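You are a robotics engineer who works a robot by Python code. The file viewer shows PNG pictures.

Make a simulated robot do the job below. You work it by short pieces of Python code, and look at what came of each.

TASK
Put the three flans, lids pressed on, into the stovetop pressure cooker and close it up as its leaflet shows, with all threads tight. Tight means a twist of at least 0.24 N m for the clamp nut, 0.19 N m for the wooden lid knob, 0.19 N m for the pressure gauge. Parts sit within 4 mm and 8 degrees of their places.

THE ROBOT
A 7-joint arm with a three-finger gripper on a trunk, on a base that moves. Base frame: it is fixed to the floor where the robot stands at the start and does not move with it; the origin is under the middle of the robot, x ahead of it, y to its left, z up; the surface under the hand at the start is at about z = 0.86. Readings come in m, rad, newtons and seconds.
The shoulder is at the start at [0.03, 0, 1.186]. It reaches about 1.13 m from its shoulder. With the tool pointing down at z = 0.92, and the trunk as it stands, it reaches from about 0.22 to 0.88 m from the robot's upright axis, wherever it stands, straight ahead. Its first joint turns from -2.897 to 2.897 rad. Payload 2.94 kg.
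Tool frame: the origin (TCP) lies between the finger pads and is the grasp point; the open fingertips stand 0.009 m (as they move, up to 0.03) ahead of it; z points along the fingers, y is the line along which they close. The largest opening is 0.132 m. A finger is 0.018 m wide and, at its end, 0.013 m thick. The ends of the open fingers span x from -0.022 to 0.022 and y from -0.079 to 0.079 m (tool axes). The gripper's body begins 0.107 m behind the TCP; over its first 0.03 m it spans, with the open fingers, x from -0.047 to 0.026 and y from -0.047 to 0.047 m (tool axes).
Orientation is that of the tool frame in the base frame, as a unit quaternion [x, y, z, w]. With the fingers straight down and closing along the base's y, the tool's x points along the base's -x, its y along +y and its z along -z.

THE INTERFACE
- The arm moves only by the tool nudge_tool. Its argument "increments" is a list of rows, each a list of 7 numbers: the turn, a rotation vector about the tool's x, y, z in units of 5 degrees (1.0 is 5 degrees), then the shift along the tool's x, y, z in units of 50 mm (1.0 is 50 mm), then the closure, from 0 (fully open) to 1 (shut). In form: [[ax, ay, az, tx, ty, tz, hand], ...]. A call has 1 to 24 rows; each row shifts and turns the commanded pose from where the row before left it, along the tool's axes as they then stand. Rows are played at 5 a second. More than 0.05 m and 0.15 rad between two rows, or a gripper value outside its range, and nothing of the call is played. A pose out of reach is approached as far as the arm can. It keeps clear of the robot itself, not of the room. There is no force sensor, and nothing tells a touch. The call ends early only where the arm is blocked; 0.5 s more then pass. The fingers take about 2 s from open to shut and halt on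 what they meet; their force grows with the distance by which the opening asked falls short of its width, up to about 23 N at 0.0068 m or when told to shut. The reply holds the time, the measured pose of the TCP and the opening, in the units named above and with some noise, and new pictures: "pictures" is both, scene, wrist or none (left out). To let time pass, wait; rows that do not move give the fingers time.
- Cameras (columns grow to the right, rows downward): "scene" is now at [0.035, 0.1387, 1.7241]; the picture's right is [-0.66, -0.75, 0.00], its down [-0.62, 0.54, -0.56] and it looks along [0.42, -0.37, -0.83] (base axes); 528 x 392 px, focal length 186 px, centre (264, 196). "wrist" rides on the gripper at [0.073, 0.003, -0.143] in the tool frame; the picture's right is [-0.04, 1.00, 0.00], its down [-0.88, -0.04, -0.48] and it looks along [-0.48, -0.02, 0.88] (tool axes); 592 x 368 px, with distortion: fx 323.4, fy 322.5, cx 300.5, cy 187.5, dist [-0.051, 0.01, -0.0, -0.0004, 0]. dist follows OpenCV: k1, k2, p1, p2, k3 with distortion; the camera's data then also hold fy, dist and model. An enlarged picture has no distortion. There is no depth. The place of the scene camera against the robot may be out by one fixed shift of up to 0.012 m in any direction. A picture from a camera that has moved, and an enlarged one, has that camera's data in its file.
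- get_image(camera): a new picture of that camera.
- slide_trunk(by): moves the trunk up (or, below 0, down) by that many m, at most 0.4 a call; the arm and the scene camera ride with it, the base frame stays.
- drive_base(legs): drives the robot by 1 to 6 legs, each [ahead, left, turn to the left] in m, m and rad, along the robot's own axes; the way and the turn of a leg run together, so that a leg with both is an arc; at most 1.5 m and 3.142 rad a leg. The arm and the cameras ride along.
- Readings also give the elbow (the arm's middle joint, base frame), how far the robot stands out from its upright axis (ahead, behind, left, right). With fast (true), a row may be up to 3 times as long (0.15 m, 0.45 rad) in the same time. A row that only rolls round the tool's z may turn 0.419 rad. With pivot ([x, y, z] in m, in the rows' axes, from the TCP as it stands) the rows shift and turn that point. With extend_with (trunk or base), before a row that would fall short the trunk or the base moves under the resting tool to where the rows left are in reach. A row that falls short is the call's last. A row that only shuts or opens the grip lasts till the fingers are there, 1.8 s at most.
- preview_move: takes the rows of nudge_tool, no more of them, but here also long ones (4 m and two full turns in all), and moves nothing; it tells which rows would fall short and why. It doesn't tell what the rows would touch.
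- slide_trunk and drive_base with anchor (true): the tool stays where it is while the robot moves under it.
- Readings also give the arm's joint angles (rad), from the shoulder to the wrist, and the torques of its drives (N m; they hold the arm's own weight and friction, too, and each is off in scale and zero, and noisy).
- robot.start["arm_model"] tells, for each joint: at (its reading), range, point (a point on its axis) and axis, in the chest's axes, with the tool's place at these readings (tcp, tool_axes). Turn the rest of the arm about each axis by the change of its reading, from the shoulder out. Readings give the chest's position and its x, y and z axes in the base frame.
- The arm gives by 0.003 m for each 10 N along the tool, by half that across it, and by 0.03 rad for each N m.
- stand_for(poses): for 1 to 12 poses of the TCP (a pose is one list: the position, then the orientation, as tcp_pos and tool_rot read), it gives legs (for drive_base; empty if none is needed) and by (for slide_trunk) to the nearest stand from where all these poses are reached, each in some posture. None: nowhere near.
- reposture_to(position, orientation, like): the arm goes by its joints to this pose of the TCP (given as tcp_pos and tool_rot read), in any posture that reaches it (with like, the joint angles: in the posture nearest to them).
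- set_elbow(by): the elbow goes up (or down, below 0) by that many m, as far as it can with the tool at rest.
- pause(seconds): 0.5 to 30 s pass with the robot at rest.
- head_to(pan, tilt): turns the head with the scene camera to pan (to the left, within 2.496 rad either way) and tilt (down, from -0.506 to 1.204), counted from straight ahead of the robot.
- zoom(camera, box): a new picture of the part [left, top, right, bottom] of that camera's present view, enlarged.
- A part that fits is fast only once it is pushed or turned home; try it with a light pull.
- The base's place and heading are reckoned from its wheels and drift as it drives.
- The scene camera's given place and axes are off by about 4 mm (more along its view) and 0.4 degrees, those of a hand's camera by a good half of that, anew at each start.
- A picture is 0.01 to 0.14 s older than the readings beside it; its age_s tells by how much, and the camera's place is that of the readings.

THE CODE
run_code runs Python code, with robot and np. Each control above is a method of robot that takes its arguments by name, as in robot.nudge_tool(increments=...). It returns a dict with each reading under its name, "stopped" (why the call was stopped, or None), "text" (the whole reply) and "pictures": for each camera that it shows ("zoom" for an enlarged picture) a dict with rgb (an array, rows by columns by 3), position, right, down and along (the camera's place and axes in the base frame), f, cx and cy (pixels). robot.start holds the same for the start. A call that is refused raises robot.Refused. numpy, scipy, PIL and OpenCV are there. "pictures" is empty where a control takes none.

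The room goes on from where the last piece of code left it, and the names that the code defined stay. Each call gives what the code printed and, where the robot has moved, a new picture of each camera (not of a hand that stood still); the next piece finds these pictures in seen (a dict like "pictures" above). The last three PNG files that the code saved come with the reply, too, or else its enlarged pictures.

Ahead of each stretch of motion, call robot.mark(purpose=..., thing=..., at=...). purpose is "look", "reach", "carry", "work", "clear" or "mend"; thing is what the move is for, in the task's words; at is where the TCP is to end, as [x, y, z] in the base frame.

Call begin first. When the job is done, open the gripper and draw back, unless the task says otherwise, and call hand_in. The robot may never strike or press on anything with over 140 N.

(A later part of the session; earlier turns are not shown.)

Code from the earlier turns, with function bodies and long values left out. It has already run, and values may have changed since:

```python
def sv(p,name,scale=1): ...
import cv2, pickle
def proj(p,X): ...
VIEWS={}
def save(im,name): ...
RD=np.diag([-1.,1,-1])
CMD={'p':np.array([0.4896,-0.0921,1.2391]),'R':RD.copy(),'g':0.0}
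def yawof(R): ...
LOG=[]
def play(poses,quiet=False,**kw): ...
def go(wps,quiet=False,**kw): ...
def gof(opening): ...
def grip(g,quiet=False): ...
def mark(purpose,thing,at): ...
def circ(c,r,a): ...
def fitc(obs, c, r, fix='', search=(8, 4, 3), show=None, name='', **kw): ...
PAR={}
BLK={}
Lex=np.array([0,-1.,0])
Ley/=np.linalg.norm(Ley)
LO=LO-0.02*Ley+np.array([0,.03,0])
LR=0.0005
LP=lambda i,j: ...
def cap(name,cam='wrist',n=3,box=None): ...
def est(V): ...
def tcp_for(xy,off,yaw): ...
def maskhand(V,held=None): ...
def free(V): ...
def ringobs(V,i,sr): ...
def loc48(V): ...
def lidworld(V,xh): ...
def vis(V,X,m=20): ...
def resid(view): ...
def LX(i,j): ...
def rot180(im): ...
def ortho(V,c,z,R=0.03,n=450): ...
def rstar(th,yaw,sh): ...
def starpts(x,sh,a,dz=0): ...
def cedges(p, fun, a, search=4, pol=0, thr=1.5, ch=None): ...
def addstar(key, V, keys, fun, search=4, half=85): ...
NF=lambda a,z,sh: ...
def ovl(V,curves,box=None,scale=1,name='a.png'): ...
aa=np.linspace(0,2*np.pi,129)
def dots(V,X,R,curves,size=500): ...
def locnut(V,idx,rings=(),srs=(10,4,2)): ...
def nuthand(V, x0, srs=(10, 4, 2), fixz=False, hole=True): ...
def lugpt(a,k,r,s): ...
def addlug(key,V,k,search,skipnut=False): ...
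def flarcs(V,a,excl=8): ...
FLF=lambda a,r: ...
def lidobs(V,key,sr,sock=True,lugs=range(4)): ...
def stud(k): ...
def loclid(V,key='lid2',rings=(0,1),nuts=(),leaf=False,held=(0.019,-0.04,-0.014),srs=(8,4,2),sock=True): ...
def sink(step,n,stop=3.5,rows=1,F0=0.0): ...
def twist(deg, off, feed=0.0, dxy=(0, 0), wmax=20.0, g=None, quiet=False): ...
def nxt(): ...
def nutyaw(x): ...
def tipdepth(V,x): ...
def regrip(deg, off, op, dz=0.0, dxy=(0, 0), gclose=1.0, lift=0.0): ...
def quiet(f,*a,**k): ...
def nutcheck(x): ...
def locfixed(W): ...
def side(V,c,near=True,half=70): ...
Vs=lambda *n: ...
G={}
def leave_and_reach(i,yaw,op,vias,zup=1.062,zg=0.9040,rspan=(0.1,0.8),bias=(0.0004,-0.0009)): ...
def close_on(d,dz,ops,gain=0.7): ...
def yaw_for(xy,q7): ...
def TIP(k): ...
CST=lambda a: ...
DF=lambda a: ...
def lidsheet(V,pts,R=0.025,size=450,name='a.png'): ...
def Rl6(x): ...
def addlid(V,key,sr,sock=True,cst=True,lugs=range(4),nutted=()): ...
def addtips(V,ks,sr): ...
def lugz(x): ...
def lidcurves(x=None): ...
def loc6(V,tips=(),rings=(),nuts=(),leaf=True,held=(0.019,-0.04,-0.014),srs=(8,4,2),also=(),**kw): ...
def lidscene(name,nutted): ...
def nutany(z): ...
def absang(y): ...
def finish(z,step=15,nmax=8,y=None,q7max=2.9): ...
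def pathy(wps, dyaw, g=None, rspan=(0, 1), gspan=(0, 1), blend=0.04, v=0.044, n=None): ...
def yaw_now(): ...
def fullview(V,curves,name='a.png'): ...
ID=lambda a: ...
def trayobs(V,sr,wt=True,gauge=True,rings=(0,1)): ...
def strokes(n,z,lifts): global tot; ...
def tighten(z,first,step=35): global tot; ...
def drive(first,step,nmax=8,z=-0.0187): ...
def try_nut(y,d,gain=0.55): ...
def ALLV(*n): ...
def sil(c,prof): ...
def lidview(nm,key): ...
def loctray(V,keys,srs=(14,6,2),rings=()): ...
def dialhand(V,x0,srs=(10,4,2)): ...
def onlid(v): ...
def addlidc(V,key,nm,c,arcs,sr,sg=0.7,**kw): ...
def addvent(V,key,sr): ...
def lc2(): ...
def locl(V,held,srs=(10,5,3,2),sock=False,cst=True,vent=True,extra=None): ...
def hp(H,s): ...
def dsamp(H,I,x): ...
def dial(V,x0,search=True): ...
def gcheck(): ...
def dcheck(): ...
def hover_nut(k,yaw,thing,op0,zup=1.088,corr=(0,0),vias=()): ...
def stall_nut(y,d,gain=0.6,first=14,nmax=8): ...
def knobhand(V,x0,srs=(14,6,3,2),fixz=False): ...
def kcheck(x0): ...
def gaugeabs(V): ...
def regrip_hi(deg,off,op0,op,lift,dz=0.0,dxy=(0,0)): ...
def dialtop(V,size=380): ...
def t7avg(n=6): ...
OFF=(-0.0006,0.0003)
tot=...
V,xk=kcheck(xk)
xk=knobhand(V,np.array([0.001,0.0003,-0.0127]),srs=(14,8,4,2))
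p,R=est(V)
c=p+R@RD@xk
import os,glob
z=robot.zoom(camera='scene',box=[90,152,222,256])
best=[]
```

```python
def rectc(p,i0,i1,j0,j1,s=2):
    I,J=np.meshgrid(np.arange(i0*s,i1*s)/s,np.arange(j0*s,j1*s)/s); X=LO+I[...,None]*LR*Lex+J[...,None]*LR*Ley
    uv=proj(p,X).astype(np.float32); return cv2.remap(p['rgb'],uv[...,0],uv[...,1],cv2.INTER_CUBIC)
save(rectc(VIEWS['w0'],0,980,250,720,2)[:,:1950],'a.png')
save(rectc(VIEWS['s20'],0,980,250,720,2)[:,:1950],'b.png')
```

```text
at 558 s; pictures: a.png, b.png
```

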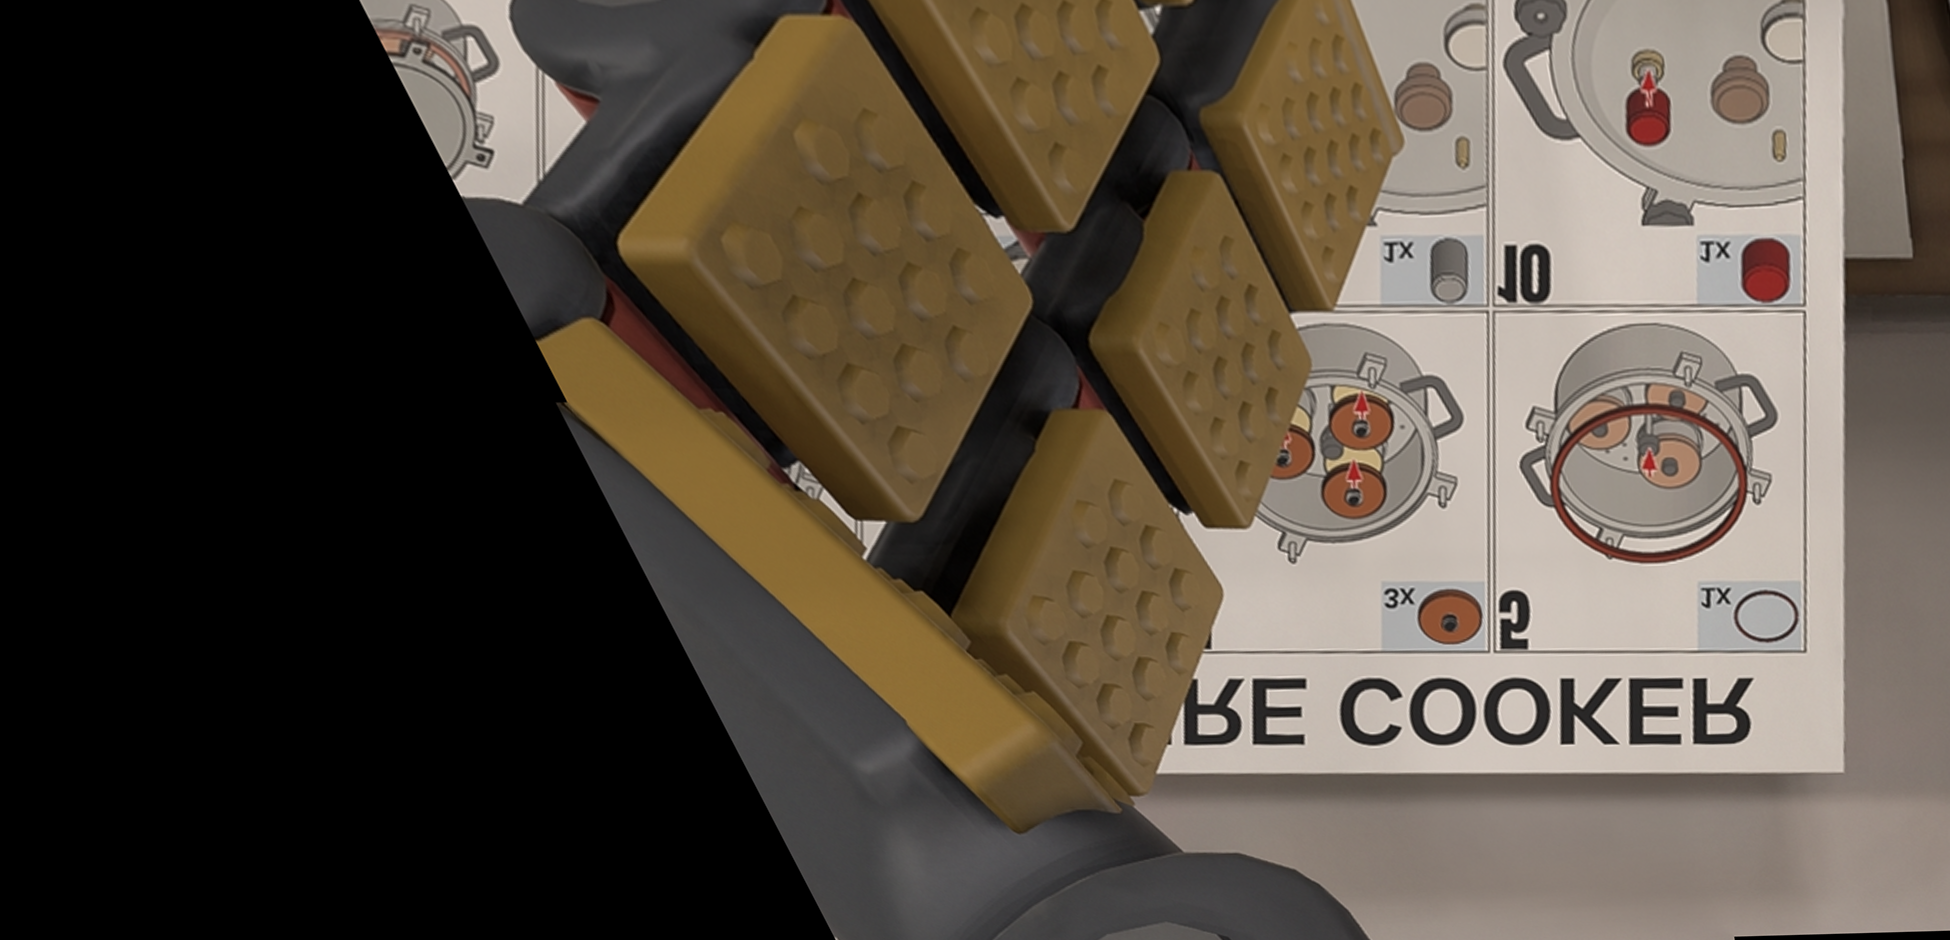

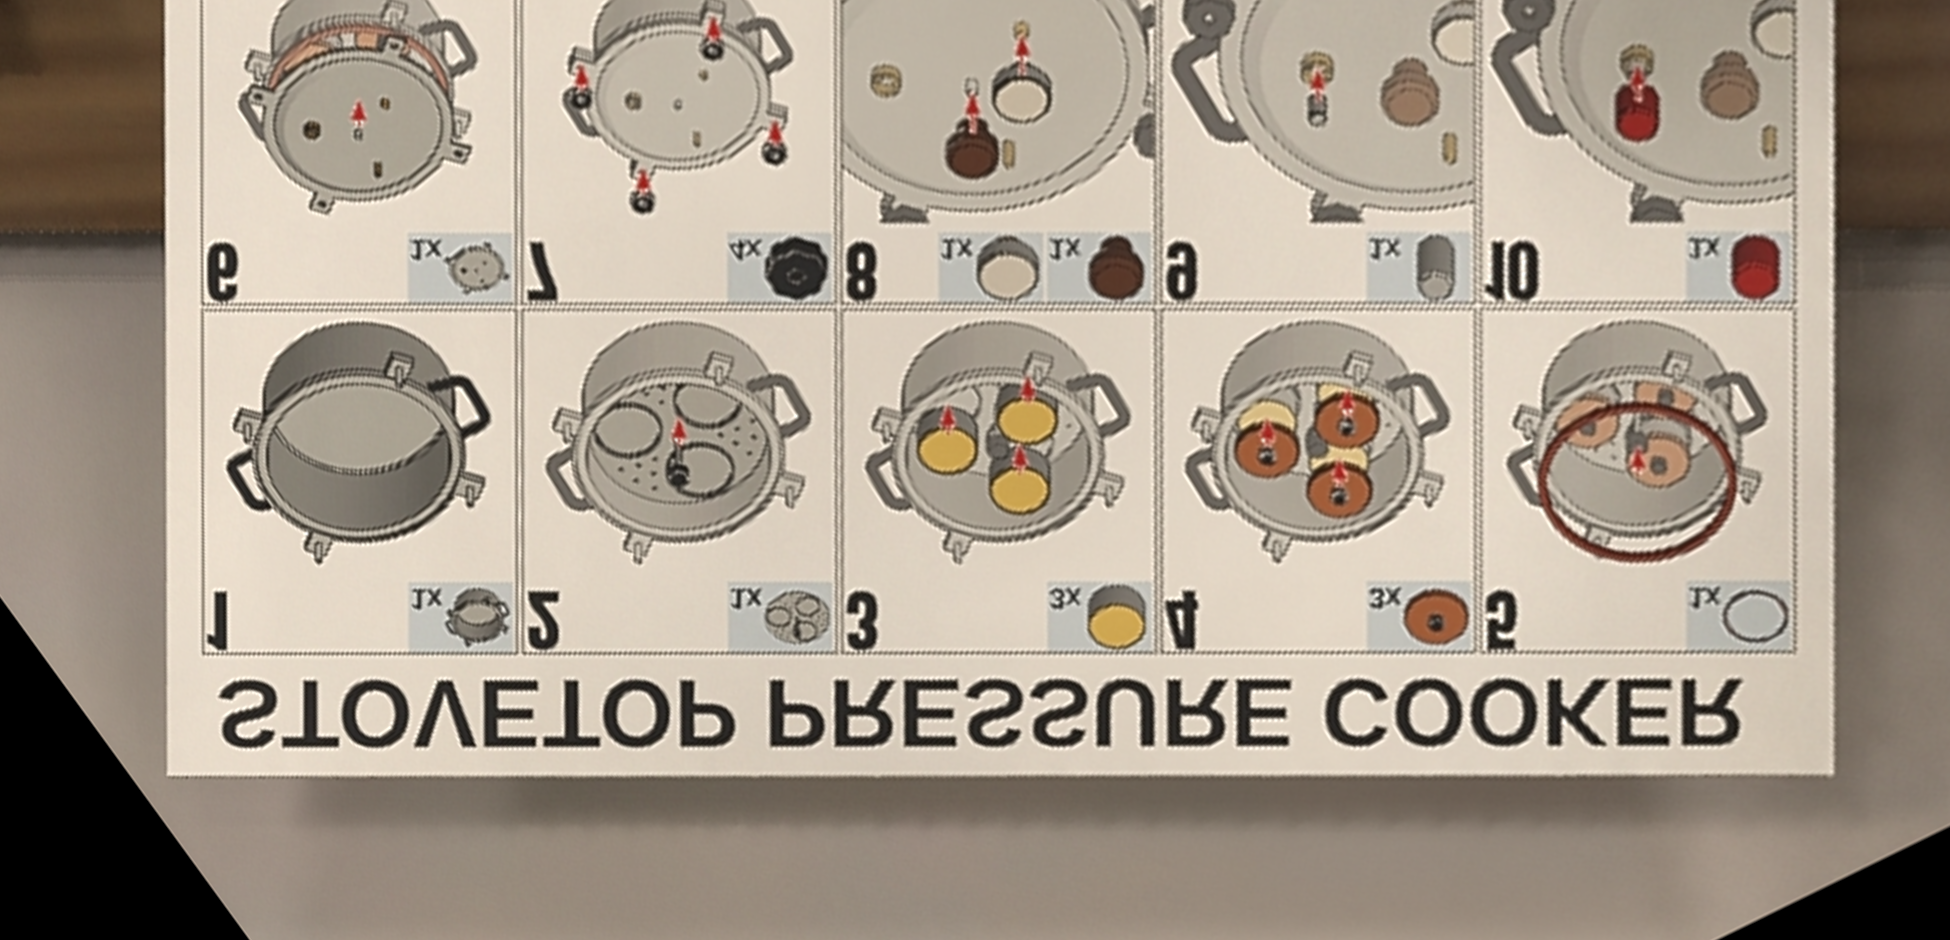

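```python
a=rectc(VIEWS['w0'],560,930,40,410,4)[::-1]
save(a,'a.png')
save(rectc(VIEWS['s20'],90,910,40,410,2)[::-1],'b.png')
```

```text
at 558 s; pictures: a.png, b.png
```

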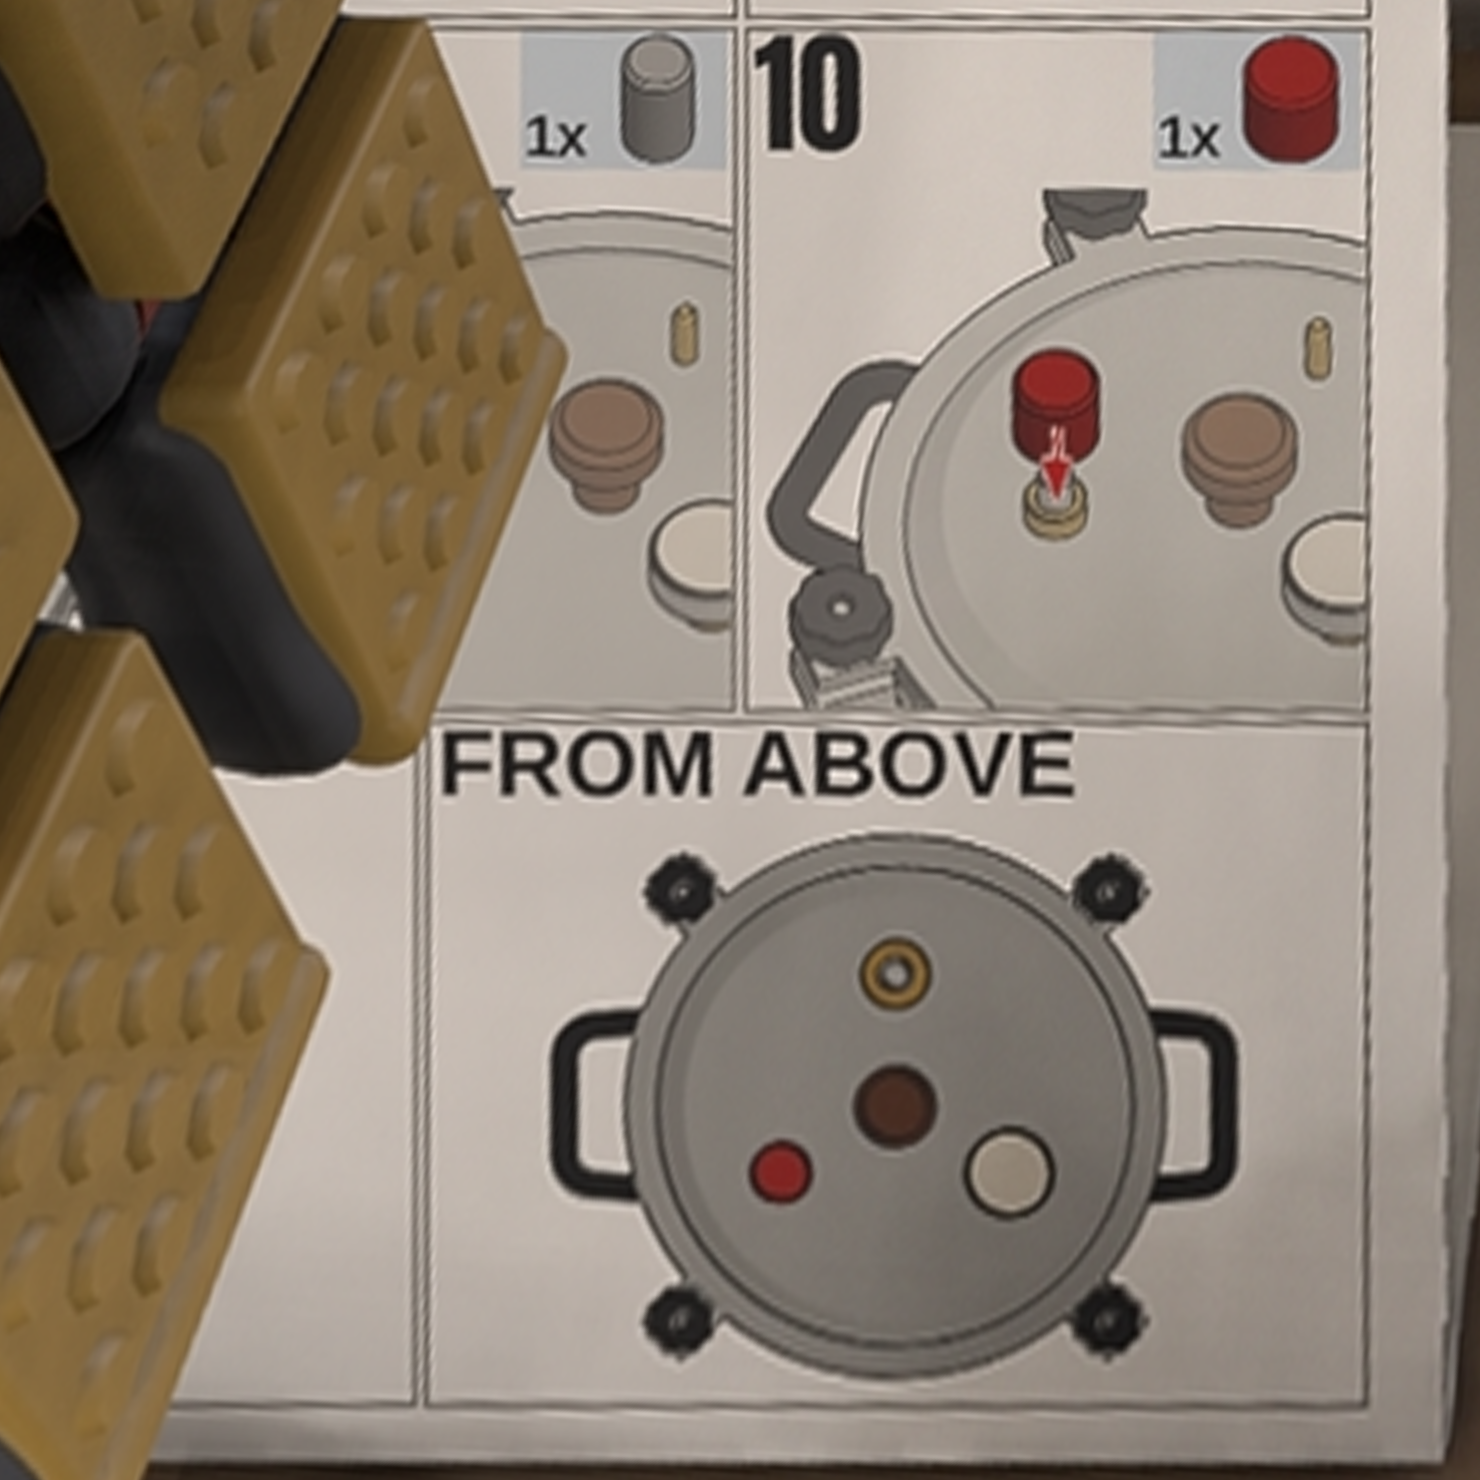

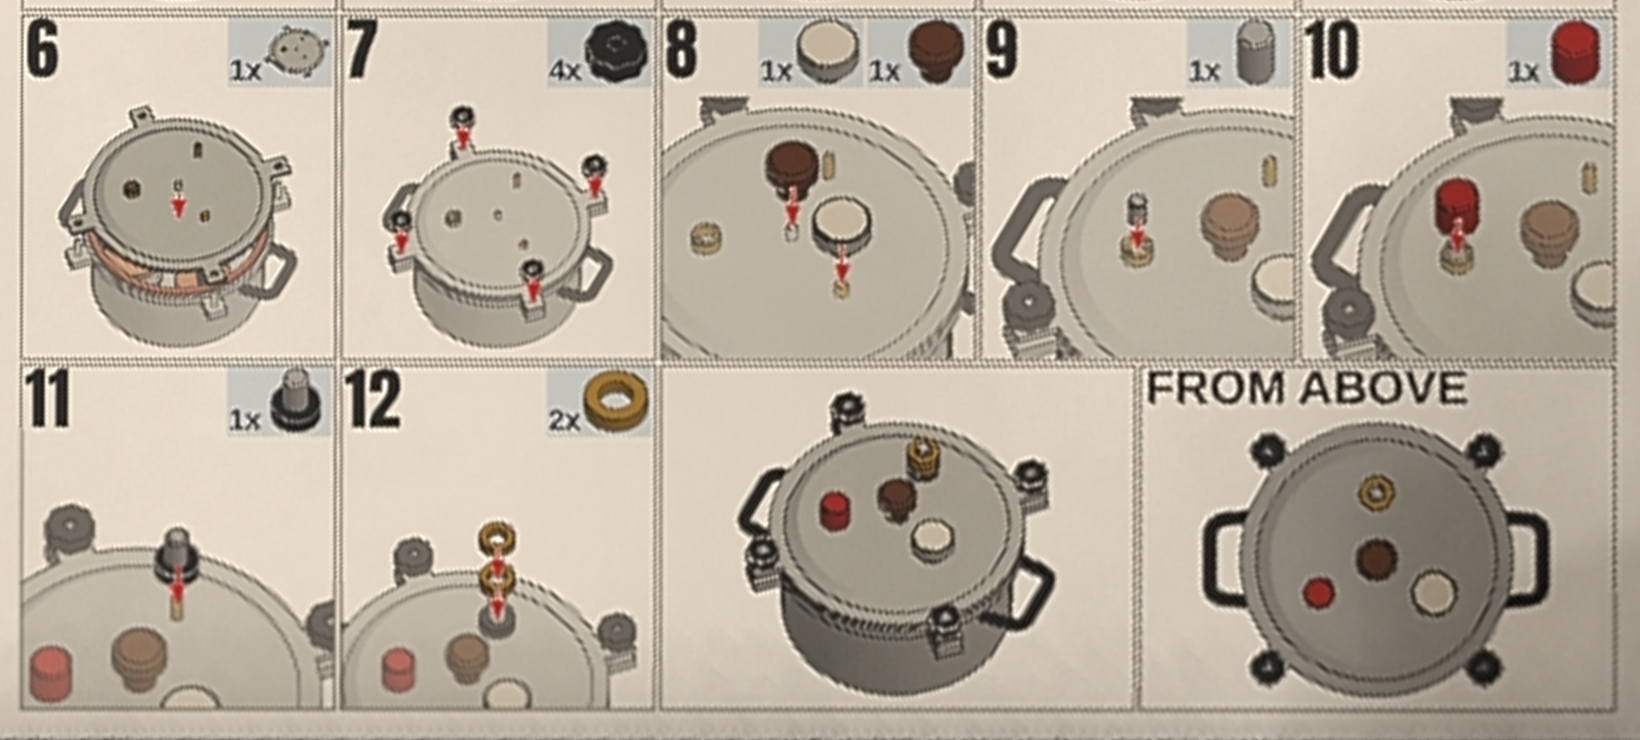

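```python
print(PAR['flidknob'],PAR['lidg'],PAR['ring0'],PAR['ring1'],PAR['ringtop'],PAR['wtT'])
for s,c,p,R in LOG:
    if s['opening']<0.02: print('%.1f yaw %.1f open %.4f g %.3f'%(s['clock'],yawof(c['R']),s['opening'],c['g']),np.round(c['p'],4))
print([(k,round(v['state']['opening'],4)) for k,v in VIEWS.items() if k[0]=='w' and v['state']['opening']<0.022])
```

```text
[0.892  0.0085] [0.1418 0.005  0.062  0.0242 0.0067] [0.3405 0.1161] [0.3405 0.1735] [0.8771 0.0087] [0.3405 0.2309 0.9053 0.006 ]
73.8 yaw 2.8 open 0.0194 g 1.000 [0.4283 0.144  0.904 ]
77.5 yaw 2.8 open 0.0188 g 1.000 [ 0.4835 -0.1229  0.975 ]
79.2 yaw 2.8 open 0.0188 g 1.000 [ 0.4837 -0.1206  0.9655]
79.7 yaw 2.8 open 0.0188 g 1.000 [ 0.4831 -0.1201  0.9625]
80.2 yaw 2.8 open 0.0188 g 1.000 [ 0.4831 -0.1201  0.9595]
80.8 yaw 2.8 open 0.0188 g 1.000 [ 0.4831 -0.1201  0.9565]
81.2 yaw 2.8 open 0.0188 g 1.000 [ 0.4831 -0.1201  0.9535]
81.6 yaw 2.8 open 0.0188 g 1.000 [ 0.4831 -0.1201  0.9505]
82.0 yaw 2.8 open 0.0188 g 1.000 [ 0.4831 -0.1201  0.9475]
82.5 yaw 2.8 open 0.0188 g 1.000 [ 0.4831 -0.1201  0.9445]
83.0 yaw 2.8 open 0.0188 g 1.000 [ 0.4831 -0.1201  0.9415]
84.3 yaw 2.8 open 0.0188 g 1.000 [ 0.4831 -0.1201  0.9585]
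84.8 yaw 2.8 open 0.0188 g 1.000 [ 0.4831 -0.1201  0.9528]
91.9 yaw -20.0 open 0.0193 g 1.000 [0.4289 0.2418 0.9049]
96.5 yaw -20.0 open 0.0193 g 1.000 [ 0.387  -0.0709  0.969 ]
97.6 yaw -20.0 open 0.0193 g 1.000 [ 0.3891 -0.0728  0.9648]
99.4 yaw -20.0 open 0.0193 g 1.000 [ 0.3884 -0.0728  0.9425]
100.7 yaw -20.0 open 0.0193 g 1.000 [ 0.3884 -0.0728  0.9585]
101.2 yaw -20.0 open 0.0193 g 1.000 [ 0.3894 -0.0723  0.9538]
108.6 yaw 25.0 open 0.0192 g 1.000 [0.4255 0.339  0.9048]
114.2 yaw 25.0 open 0.0192 g 1.000 [ 0.393  -0.1788  0.969 ]
114.9 yaw 25.0 open 0.0192 g 1.000 [ 0.3904 -0.179   0.9656]
116.6 yaw 25.0 open 0.0192 g 1.000 [ 0.3902 -0.1793  0.9425]
117.9 yaw 25.0 open 0.0192 g 1.000 [ 0.3902 -0.1793  0.9585]
118.5 yaw 25.0 open 0.0192 g 1.000 [ 0.3909 -0.179   0.9541]
126.8 yaw 0.0 open 0.0112 g 1.000 [ 0.3476 -0.5748  0.9048]
128.2 yaw 0.0 open 0.0112 g 1.000 [ 0.3476 -0.5748  0.945 ]
132.2 yaw 0.0 open 0.0112 g 1.000 [ 0.4214 -0.237   1.017 ]
133.5 yaw 0.0 open 0.0112 g 1.000 [ 0.4233 -0.2374  1.009 ]
142.4 yaw 19.6 open 0.0000 g 1.000 [ 0.6364 -0.4286  0.948 ]
144.2 yaw 19.6 open 0.0177 g 0.864 [ 0.6585 -0.4711  0.9245]
145.8 yaw 19.6 open 0.0077 g 1.000 [ 0.6585 -0.4705  0.9232]
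147.2 yaw 19.6 open 0.0077 g 1.000 [ 0.6585 -0.4705  0.9282]
148.8 yaw 19.6 open 0.0077 g 1.000 [ 0.6585 -0.4705  0.9532]
154.5 yaw 31.3 open 0.0077 g 1.000 [ 0.427  -0.1196  1.065 ]
155.8 yaw 31.2 open 0.0077 g 1.000 [ 0.4272 -0.1191  1.053 ]
157.5 yaw 31.3 open 0.0077 g 1.000 [ 0.427  -0.1188  1.037 ]
158.4 yaw 31.3 open 0.0077 g 1.000 [ 0.427  -0.1188  1.0315]
159.5 yaw 31.3 open 0.0077 g 1.000 [ 0.427  -0.1188  1.0282]
160.3 yaw 31.3 open 0.0170 g 0.871 [ 0.427  -0.1188  1.0338]
[('w21', 0.0188), ('w22', 0.0188), ('w23', 0.0188), ('w24', 0.0188), ('w26', 0.0193), ('w27', 0.0193), ('w28', 0.0193), ('w30', 0.0192), ('w31', 0.0192), ('w32', 0.0192), ('w35', 0.0112), ('w36', 0.0112), ('w37', 0.0112), ('w38', 0.0112), ('w43', 0.0), ('w44', 0.0177), ('w45', 0.0077), ('w46', 0.0077), ('w47', 0.0077), ('w48', 0.0077), ('w49', 0.0077), ('w50', 0.0077)]
at 558 s; pictures: none, as the robot has not moved
```

```python
ims=[]
for k in ('w43','w44','w21'):
    H=free(VIEWS[k]); o=VIEWS[k]['state']['opening']/2
    X=np.array([0.001,0.0003,-0.02])
    cur=[circ([0.001,0.0003,z],0.0059,aa[::3]) for z in (-0.014,-0.024)]
    ims.append(dots(H,X,0.032,cur,640))
save(np.hstack(ims),'a.png')
```

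```text
at 558 s; pictures: a.png
```

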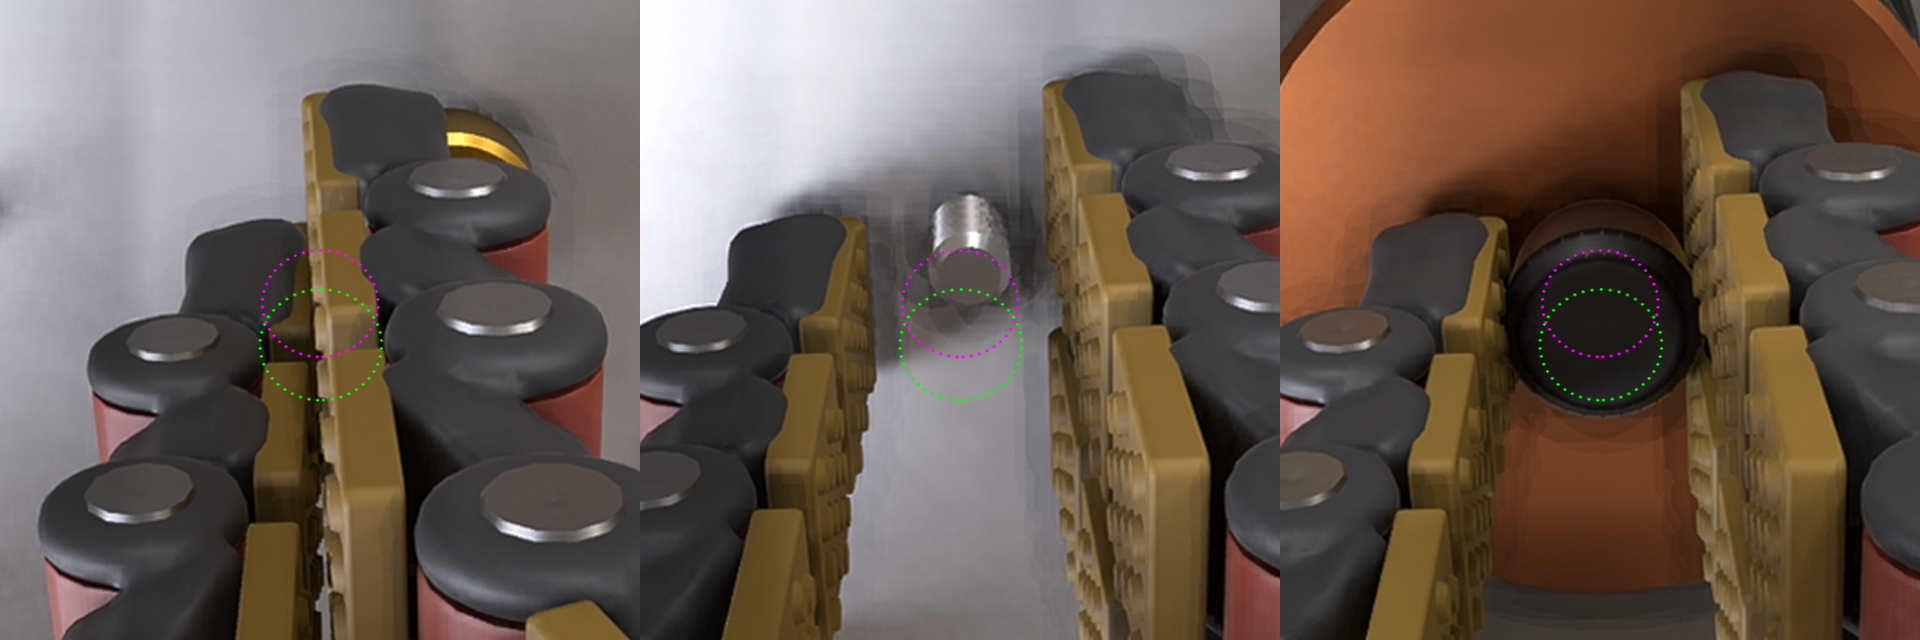

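```python
PAR['pinT']=np.array(G['pin']); PAR['capT']=np.array(G['cap'])
c=CMD['p'].copy(); mark('clear','wooden lid knob',[c[0],c[1],1.10]); grip(gof(0.0412),quiet=True)
YP=-80.; HO=(0.001,0.0003)
t=tcp_for(G['pin'],HO,YP)+[0.001,0.0015]
mark('reach','grey pin',[*t,0.905])
dy=(YP-yawof(CMD['R']))%360
ps=pathy([[c[0],c[1],1.105],[0.315,0.07,1.10],[t[0],t[1],1.0],[t[0],t[1],0.923]],dy,g=gof(0.026),rspan=(0.13,0.8),gspan=(0.15,0.6),blend=0.025)
print(len(ps),dy); print(np.round([p for p,_,_ in ps[:6]],4))
play(ps)
V=cap(nxt()); sv(V,'a.png',1)
```

```text
20 98.67319464430173
[[ 0.4206 -0.1223  1.0724]
 [ 0.4181 -0.1179  1.0972]
 [ 0.4067 -0.097   1.1043]
 [ 0.3942 -0.0744  1.1038]
 [ 0.3818 -0.0517  1.1032]
 [ 0.3694 -0.0291  1.1026]]
t=564.1 p [0.2722 0.1689 0.9175] err [-2.9  0.5 -5.5] rd [-1.1  0.9  0.9] rot [-0.04 -0.15  0.28] yaw -79.7 open 0.0266 q7 2.01 tq [0.6, -12.05, -16.16, -6.34, 0.01, -0.02, 0.24]
at 564 s; pictures: scene, wrist, a.png
```

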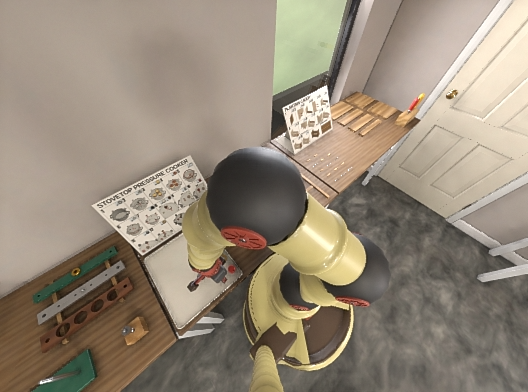

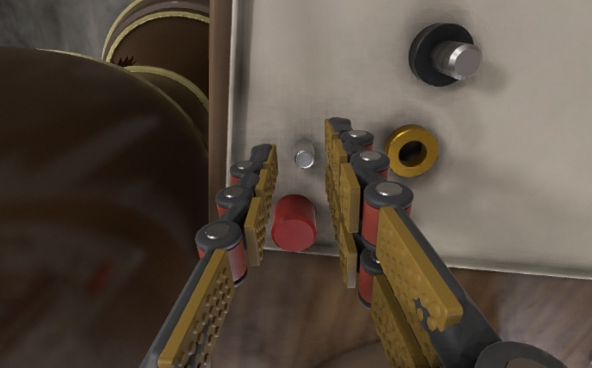

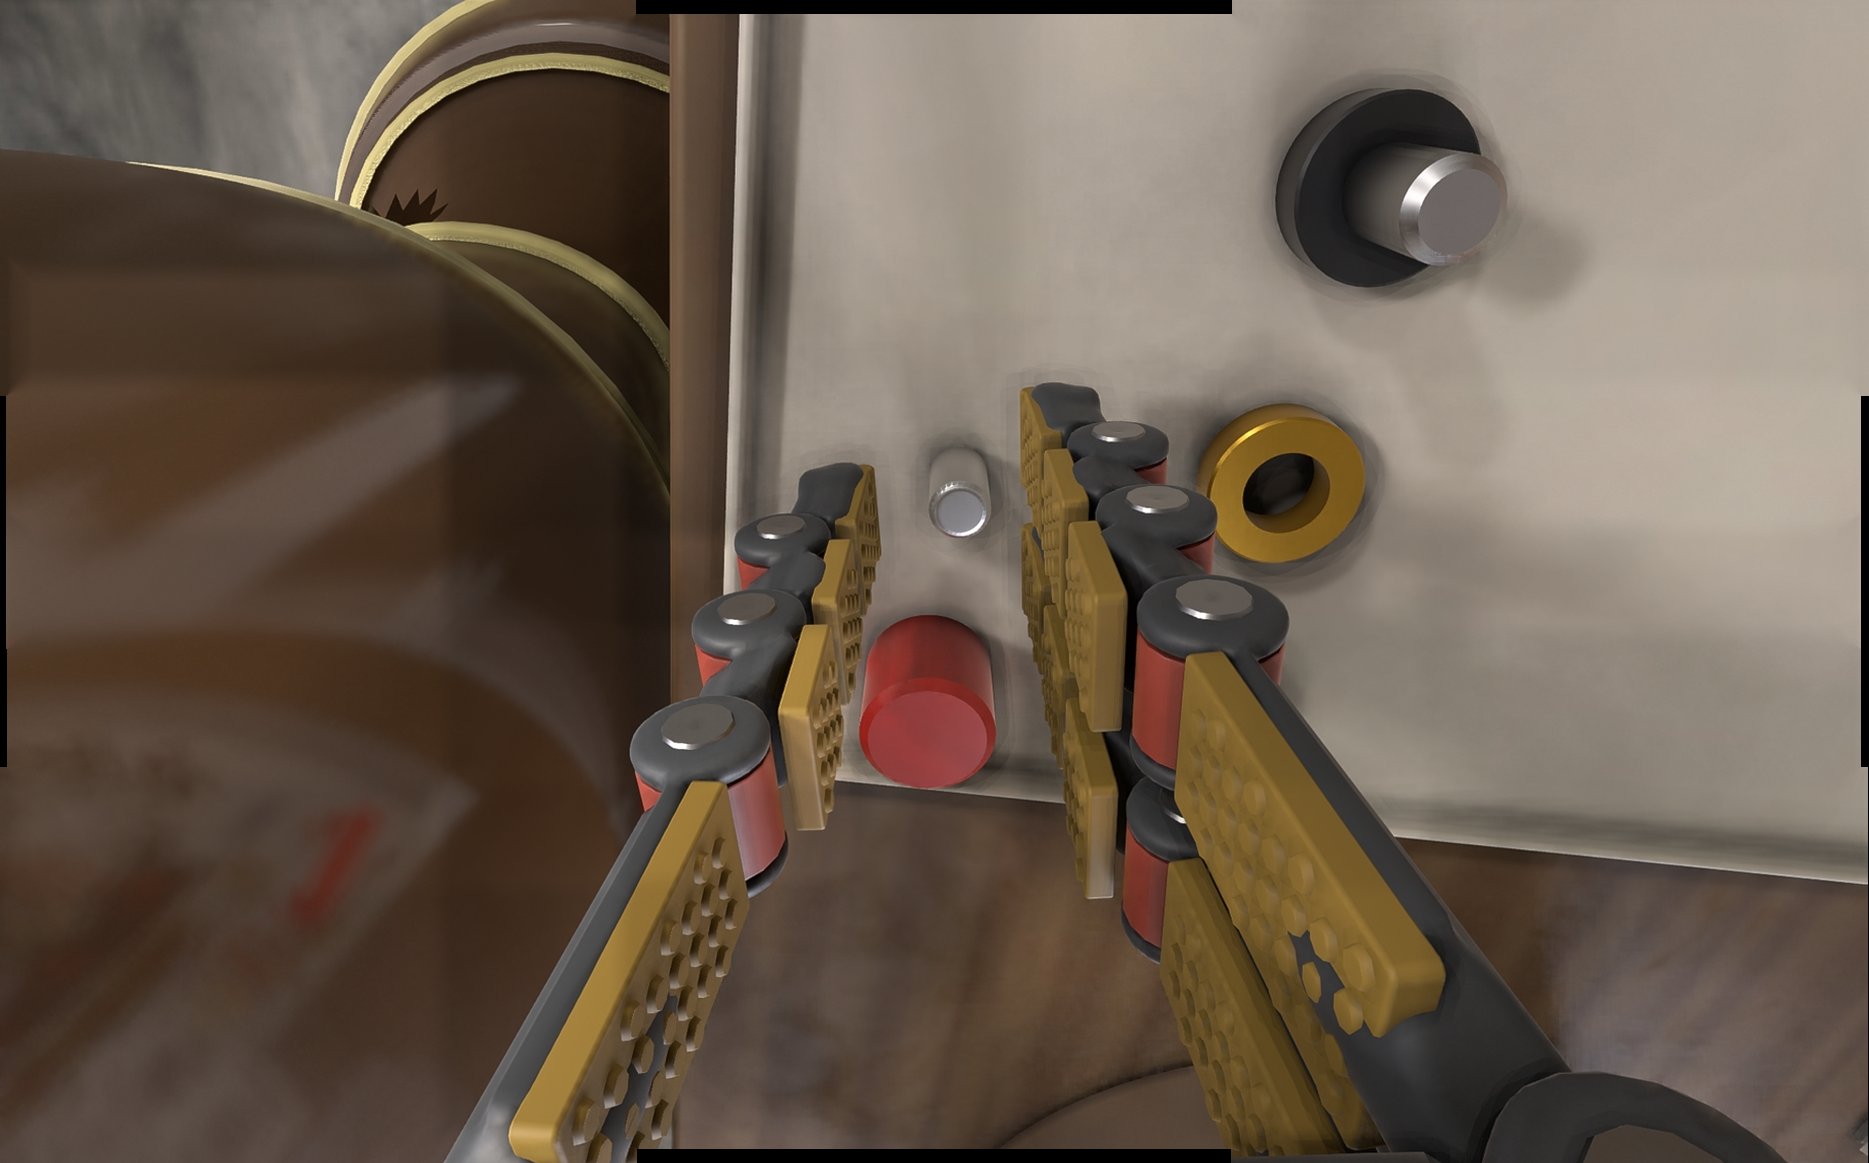

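```python
maskhand(V); loctray(V,['wtT','capT'],srs=(20,8,3,2),rings=(1,))
print(PAR['wtT'],PAR['capT'])
p,R=est(V); print('tool',p,np.round((p-CMD['p'])*1e3,2),yawof(R))
Vf=dict(V,valid=np.ones_like(V['valid']))
x=fitc([Vf],G['pin'][:3],G['pin'][3],fix='z',search=(12,5,3),name='pin top',step=8)
az=np.degrees(np.arctan2(V['position'][1]-x[1],V['position'][0]-x[0]))
xb=fitc([(Vf,((az-80,az+80),))],[x[0],x[1],0.8678],0.0058,fix='xy',search=(6,3,2),name='pin foot',step=8,thr=1.0)
xs=fitc([(Vf,((az+90,az+270),))],[x[0],x[1],0.889],0.0058,fix='xyz',search=(4,3,2),name='pin shoulder',step=8,thr=1.0)
ims=[dots(V,[x[0],x[1],0.88],0.018,[circ(x[:3],x[3],aa[::3]),circ(xb[:3],xb[3],aa[::3]),circ(xs[:3],xs[3],aa[::3])],640),
dots(V,[*PAR['capT'][:2],0.885],0.026,[circ(PAR['capT'][:3],PAR['capT'][3],aa[::3]),circ(G['capb'][:3],G['capb'][3],aa[::3]),circ([*PAR['capT'][:2],0.8952],0.0145,aa[::3])],640),
dots(V,[*PAR['wtT'][:2],0.885],0.032,[circ(PAR['wtT'][:3],PAR['wtT'][3],aa[::3]),circ(G['wtb'][:3],G['wtb'][3],aa[::3]),circ([*PAR['wtT'][:2],0.9033],0.008,aa[::3]),circ([*PAR['wtT'][:2],0.8778],0.016,aa[::3])],640)]
save(np.hstack(ims),'a.png')
print('pin in hand',np.round((R@RD).T@(x[:3]-p)*1e3,2))
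```

```text
[[41], [34], [31]] [ 0.52  2.05 -1.94] [0.16 0.18 0.06] [('wtT', 0.59), ('capT', 1.57), ('ring1', 1.2)]
[0.3405 0.2309 0.9053 0.006 ] [0.2749 0.1155 0.897  0.0127]
tool [0.2718 0.1684 0.92  ] [-3.24 -0.07 -2.99] -79.29644078807789
pin top c [0.2739 0.165  0.8901] r 0.0051 n [41] med|res| 0.91 px inl 0.63
pin foot c [0.2739 0.165  0.8718] r 0.0065 n [16] med|res| 0.44 px inl 0.81
pin shoulder c [0.2739 0.165  0.889 ] r 0.0054 n [21] med|res| 0.60 px inl 0.90
pin in hand [  3.83   1.62 -29.93]
at 564 s; pictures: a.png
```

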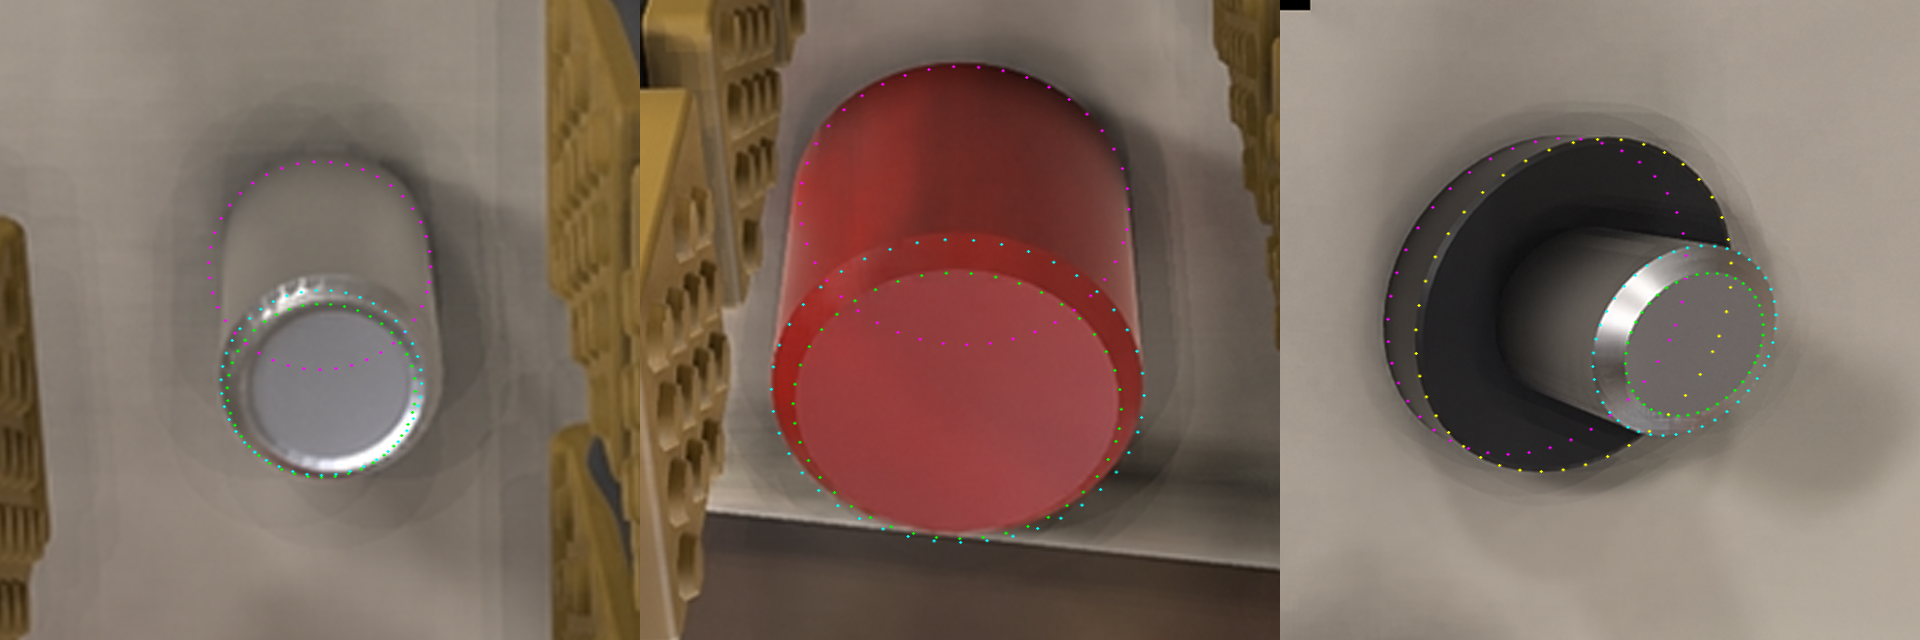

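```python
cand=[]
for k,v in VIEWS.items():
    if k[0]!='w' or 'v_'+k not in PAR: continue
    X=np.array([0.2745,0.14,0.89]); dep=(X-v['position'])@v['along']
    if dep<0.05: continue
    uv=proj(v,X[None])[0]; h,w=v['rgb'].shape[:2]
    if 50<uv[0]<w-50 and 50<uv[1]<h-50 and np.linalg.norm(X-v['position'])<0.33: cand.append((k,np.round(v['position'],3),round(float(np.linalg.norm(X-v['position'])),3)))
print(cand)
ims=[dots(VIEWS[k],[0.2745,0.14,0.885],0.05,[circ(G['pin'][:3],G['pin'][3],aa[::6]),circ(G['cap'][:3],G['cap'][3],aa[::6])],320) for k,_,_ in cand]
for im,(k,_,_) in zip(ims,cand): cv2.putText(im,k,(5,20),0,0.6,(0,255,0),1)
while len(ims)%6: ims.append(np.zeros_like(ims[0]))
save(np.vstack([np.hstack(ims[i:i+6]) for i in range(0,len(ims),6)]),'a.png')
```

```text
[('w66', array([0.378, 0.01 , 1.173]), 0.329), ('w68', array([0.378, 0.01 , 1.173]), 0.328), ('w115', array([0.262, 0.238, 1.061]), 0.198)]
at 564 s; pictures: a.png
```

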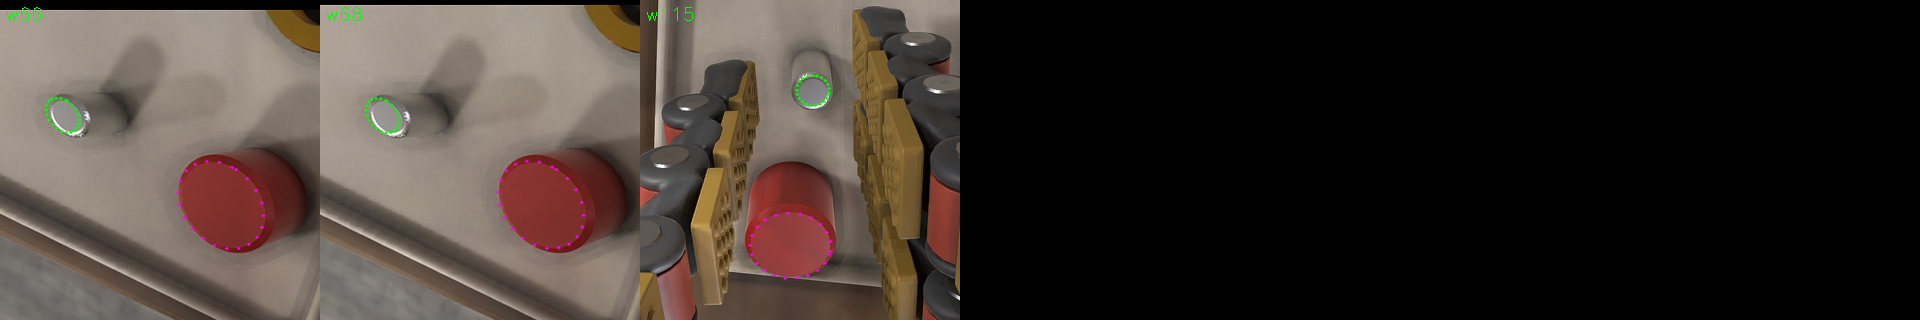

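```python
for k in [k for k in BLK if k[1]==V['name'] and k[0]=='capT']: del BLK[k]
loctray(V,['wtT'],srs=(6,3,2),rings=(1,))
p,R=est(V); print('tool',p,np.round((p-CMD['p'])*1e3,2),yawof(R))
Vf=dict(V,valid=np.ones_like(V['valid'])); W=dict(VIEWS['w66'],valid=np.ones_like(VIEWS['w66']['valid']))
xc=fitc([Vf,W],[0.2747,0.116,0.8958],0.0125,search=(6,3,2),name='cap top',step=8,ch=(0,1,0),pol=-1,thr=0.8)
xp=fitc([Vf,W],[0.2743,0.1655,0.8895],0.0043,search=(4,3,2),name='pin top',step=10,thr=0.8)
ims=[dots(Vf,[xp[0],xp[1],0.88],0.018,[circ(xp[:3],xp[3],aa[::3]),circ([*xp[:2],0.8678],0.006,aa[::3]),circ([*xp[:2],xp[2]-0.0015],0.006,aa[::3])],640),
dots(W,[xp[0],xp[1],0.88],0.018,[circ(xp[:3],xp[3],aa[::3]),circ([*xp[:2],0.8678],0.006,aa[::3]),circ([*xp[:2],xp[2]-0.0015],0.006,aa[::3])],640)]
ims2=[dots(v_,[*xc[:2],0.885],0.026,[circ(xc[:3],xc[3],aa[::3]),circ([*xc[:2],0.8678],0.0145,aa[::3]),circ([*xc[:2],xc[2]-0.002],0.0145,aa[::3])],640) for v_ in (Vf,W)]
save(np.vstack([np.hstack(ims),np.hstack(ims2)]),'a.png')
print('pin in hand',np.round((R@RD).T@(xp[:3]-p)*1e3,2))
```

```text
[[40], [31]] [-0.2   0.26 -0.74] [0.2  0.22 0.14] [('wtT', 0.21), ('ring1', 0.16)]
tool [0.2718 0.1689 0.9183] [-3.31  0.45 -4.66] -79.78492382467404
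cap top c [0.2745 0.1157 0.8944] r 0.0125 n [35, 33] med|res| 0.29 px inl 1.00
pin top c [0.274  0.1656 0.8883] r 0.0047 n [29, 33] med|res| 0.52 px inl 0.81
pin in hand [  3.65   1.53 -30.  ]
at 564 s; pictures: a.png
```

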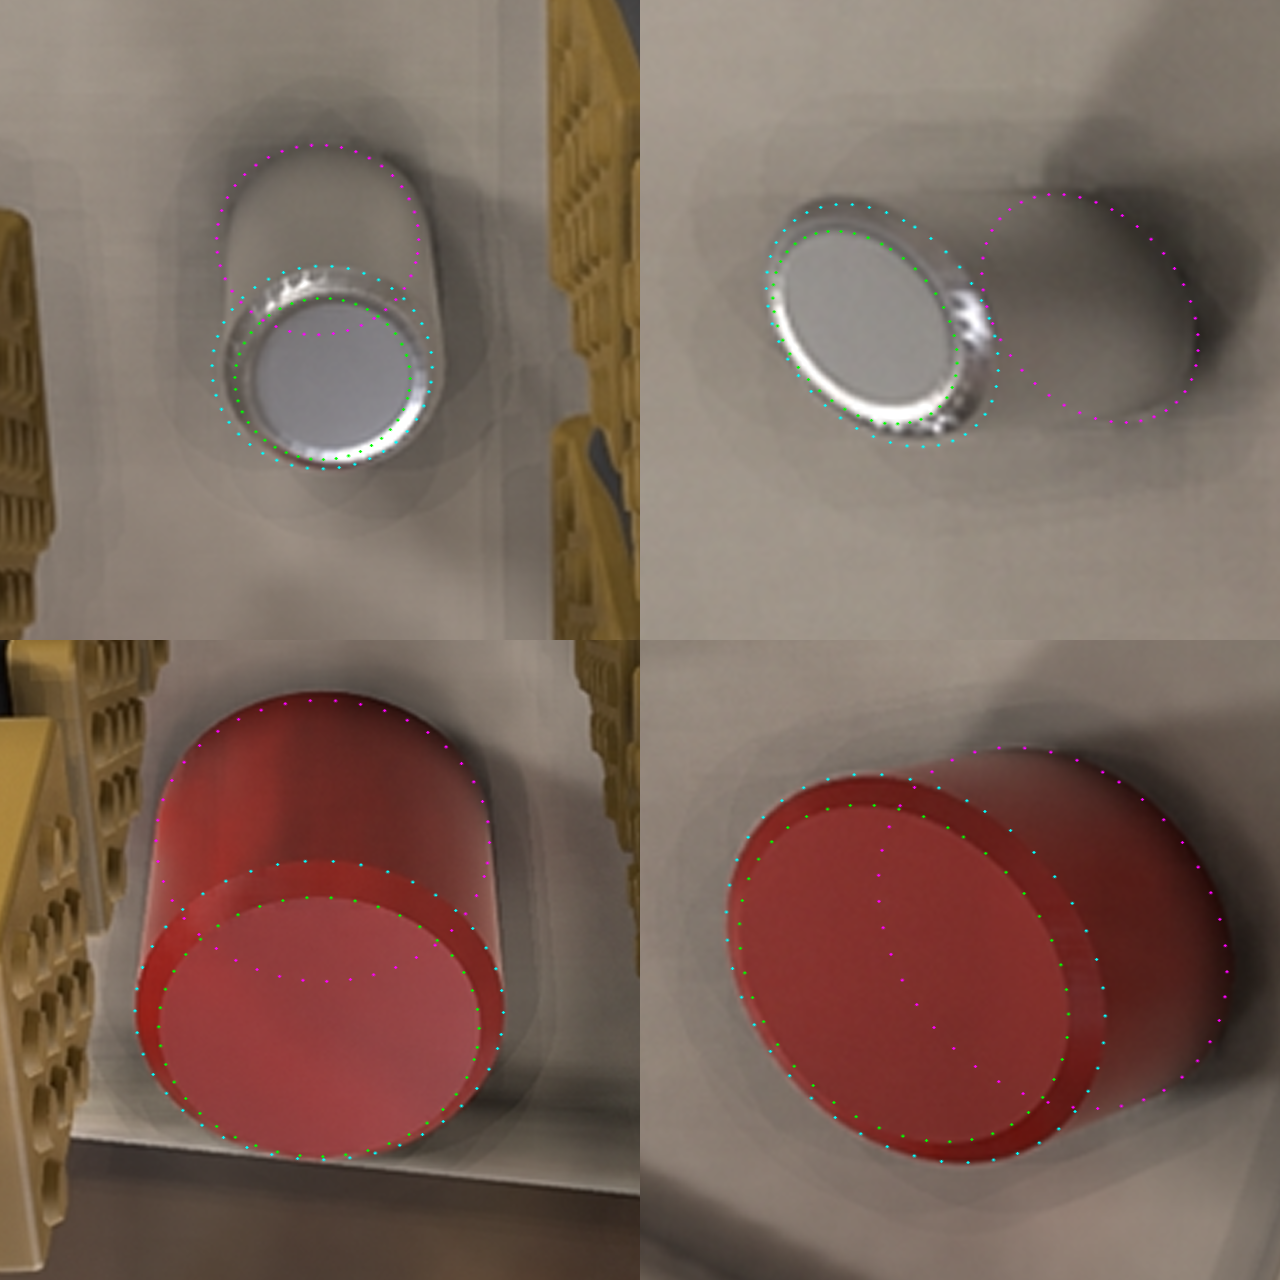

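```python
PAR['capT']=np.array([0.2745,0.1157,0.8944,0.0125]); PAR['pinT']=np.array([0.2746,0.1656,0.8885,0.0044])
c=CMD['p']+[0.0004,-0.001,0]; c[2]=0.906
go([c],g=gof(0.021),v=0.012)
V=cap(nxt()); maskhand(V); loctray(V,['wtT','capT'],srs=(20,8,3,2),rings=(1,))
p,R=est(V); print('tool',p,np.round((p-CMD['p'])*1e3,2),yawof(R))
xh=(R@RD).T@(PAR['pinT'][:3]-p); print('pin in hand',np.round(xh*1e3,2))
def pincurves(x,ax=(0,0)): return [circ(x,0.0044,aa[::3]),circ(x+[0,0,-0.0015],0.006,aa[::3]),circ(x+[ax[0],ax[1],-0.0212],0.006,aa[::3])]
save(dots(free(V),xh+[0,0,-0.008],0.022,pincurves(xh),900),'a.png')
```

```text
t=565.4 p [0.2722 0.1662 0.9025] err [-3.2 -1.2 -3.5] rd [ 0.7  0.2 -0.1] rot [-0.16 -0.07  0.26] yaw -79.7 open 0.0217 q7 2.01 tq [0.13, -13.58, -16.15, -5.71, -0.17, -0.03, 0.32] 
[[40], [28], [34]] [ 0.32 -0.34  0.21] [0.14 0.16 0.04] [('wtT', 0.28), ('capT', 0.92), ('ring1', 0.22)]
tool [0.2725 0.1666 0.902 ] [-2.95 -0.84 -3.97] -79.77379568231802
pin in hand [  1.35   1.84 -13.53]
at 565 s; pictures: scene, wrist, a.png
```

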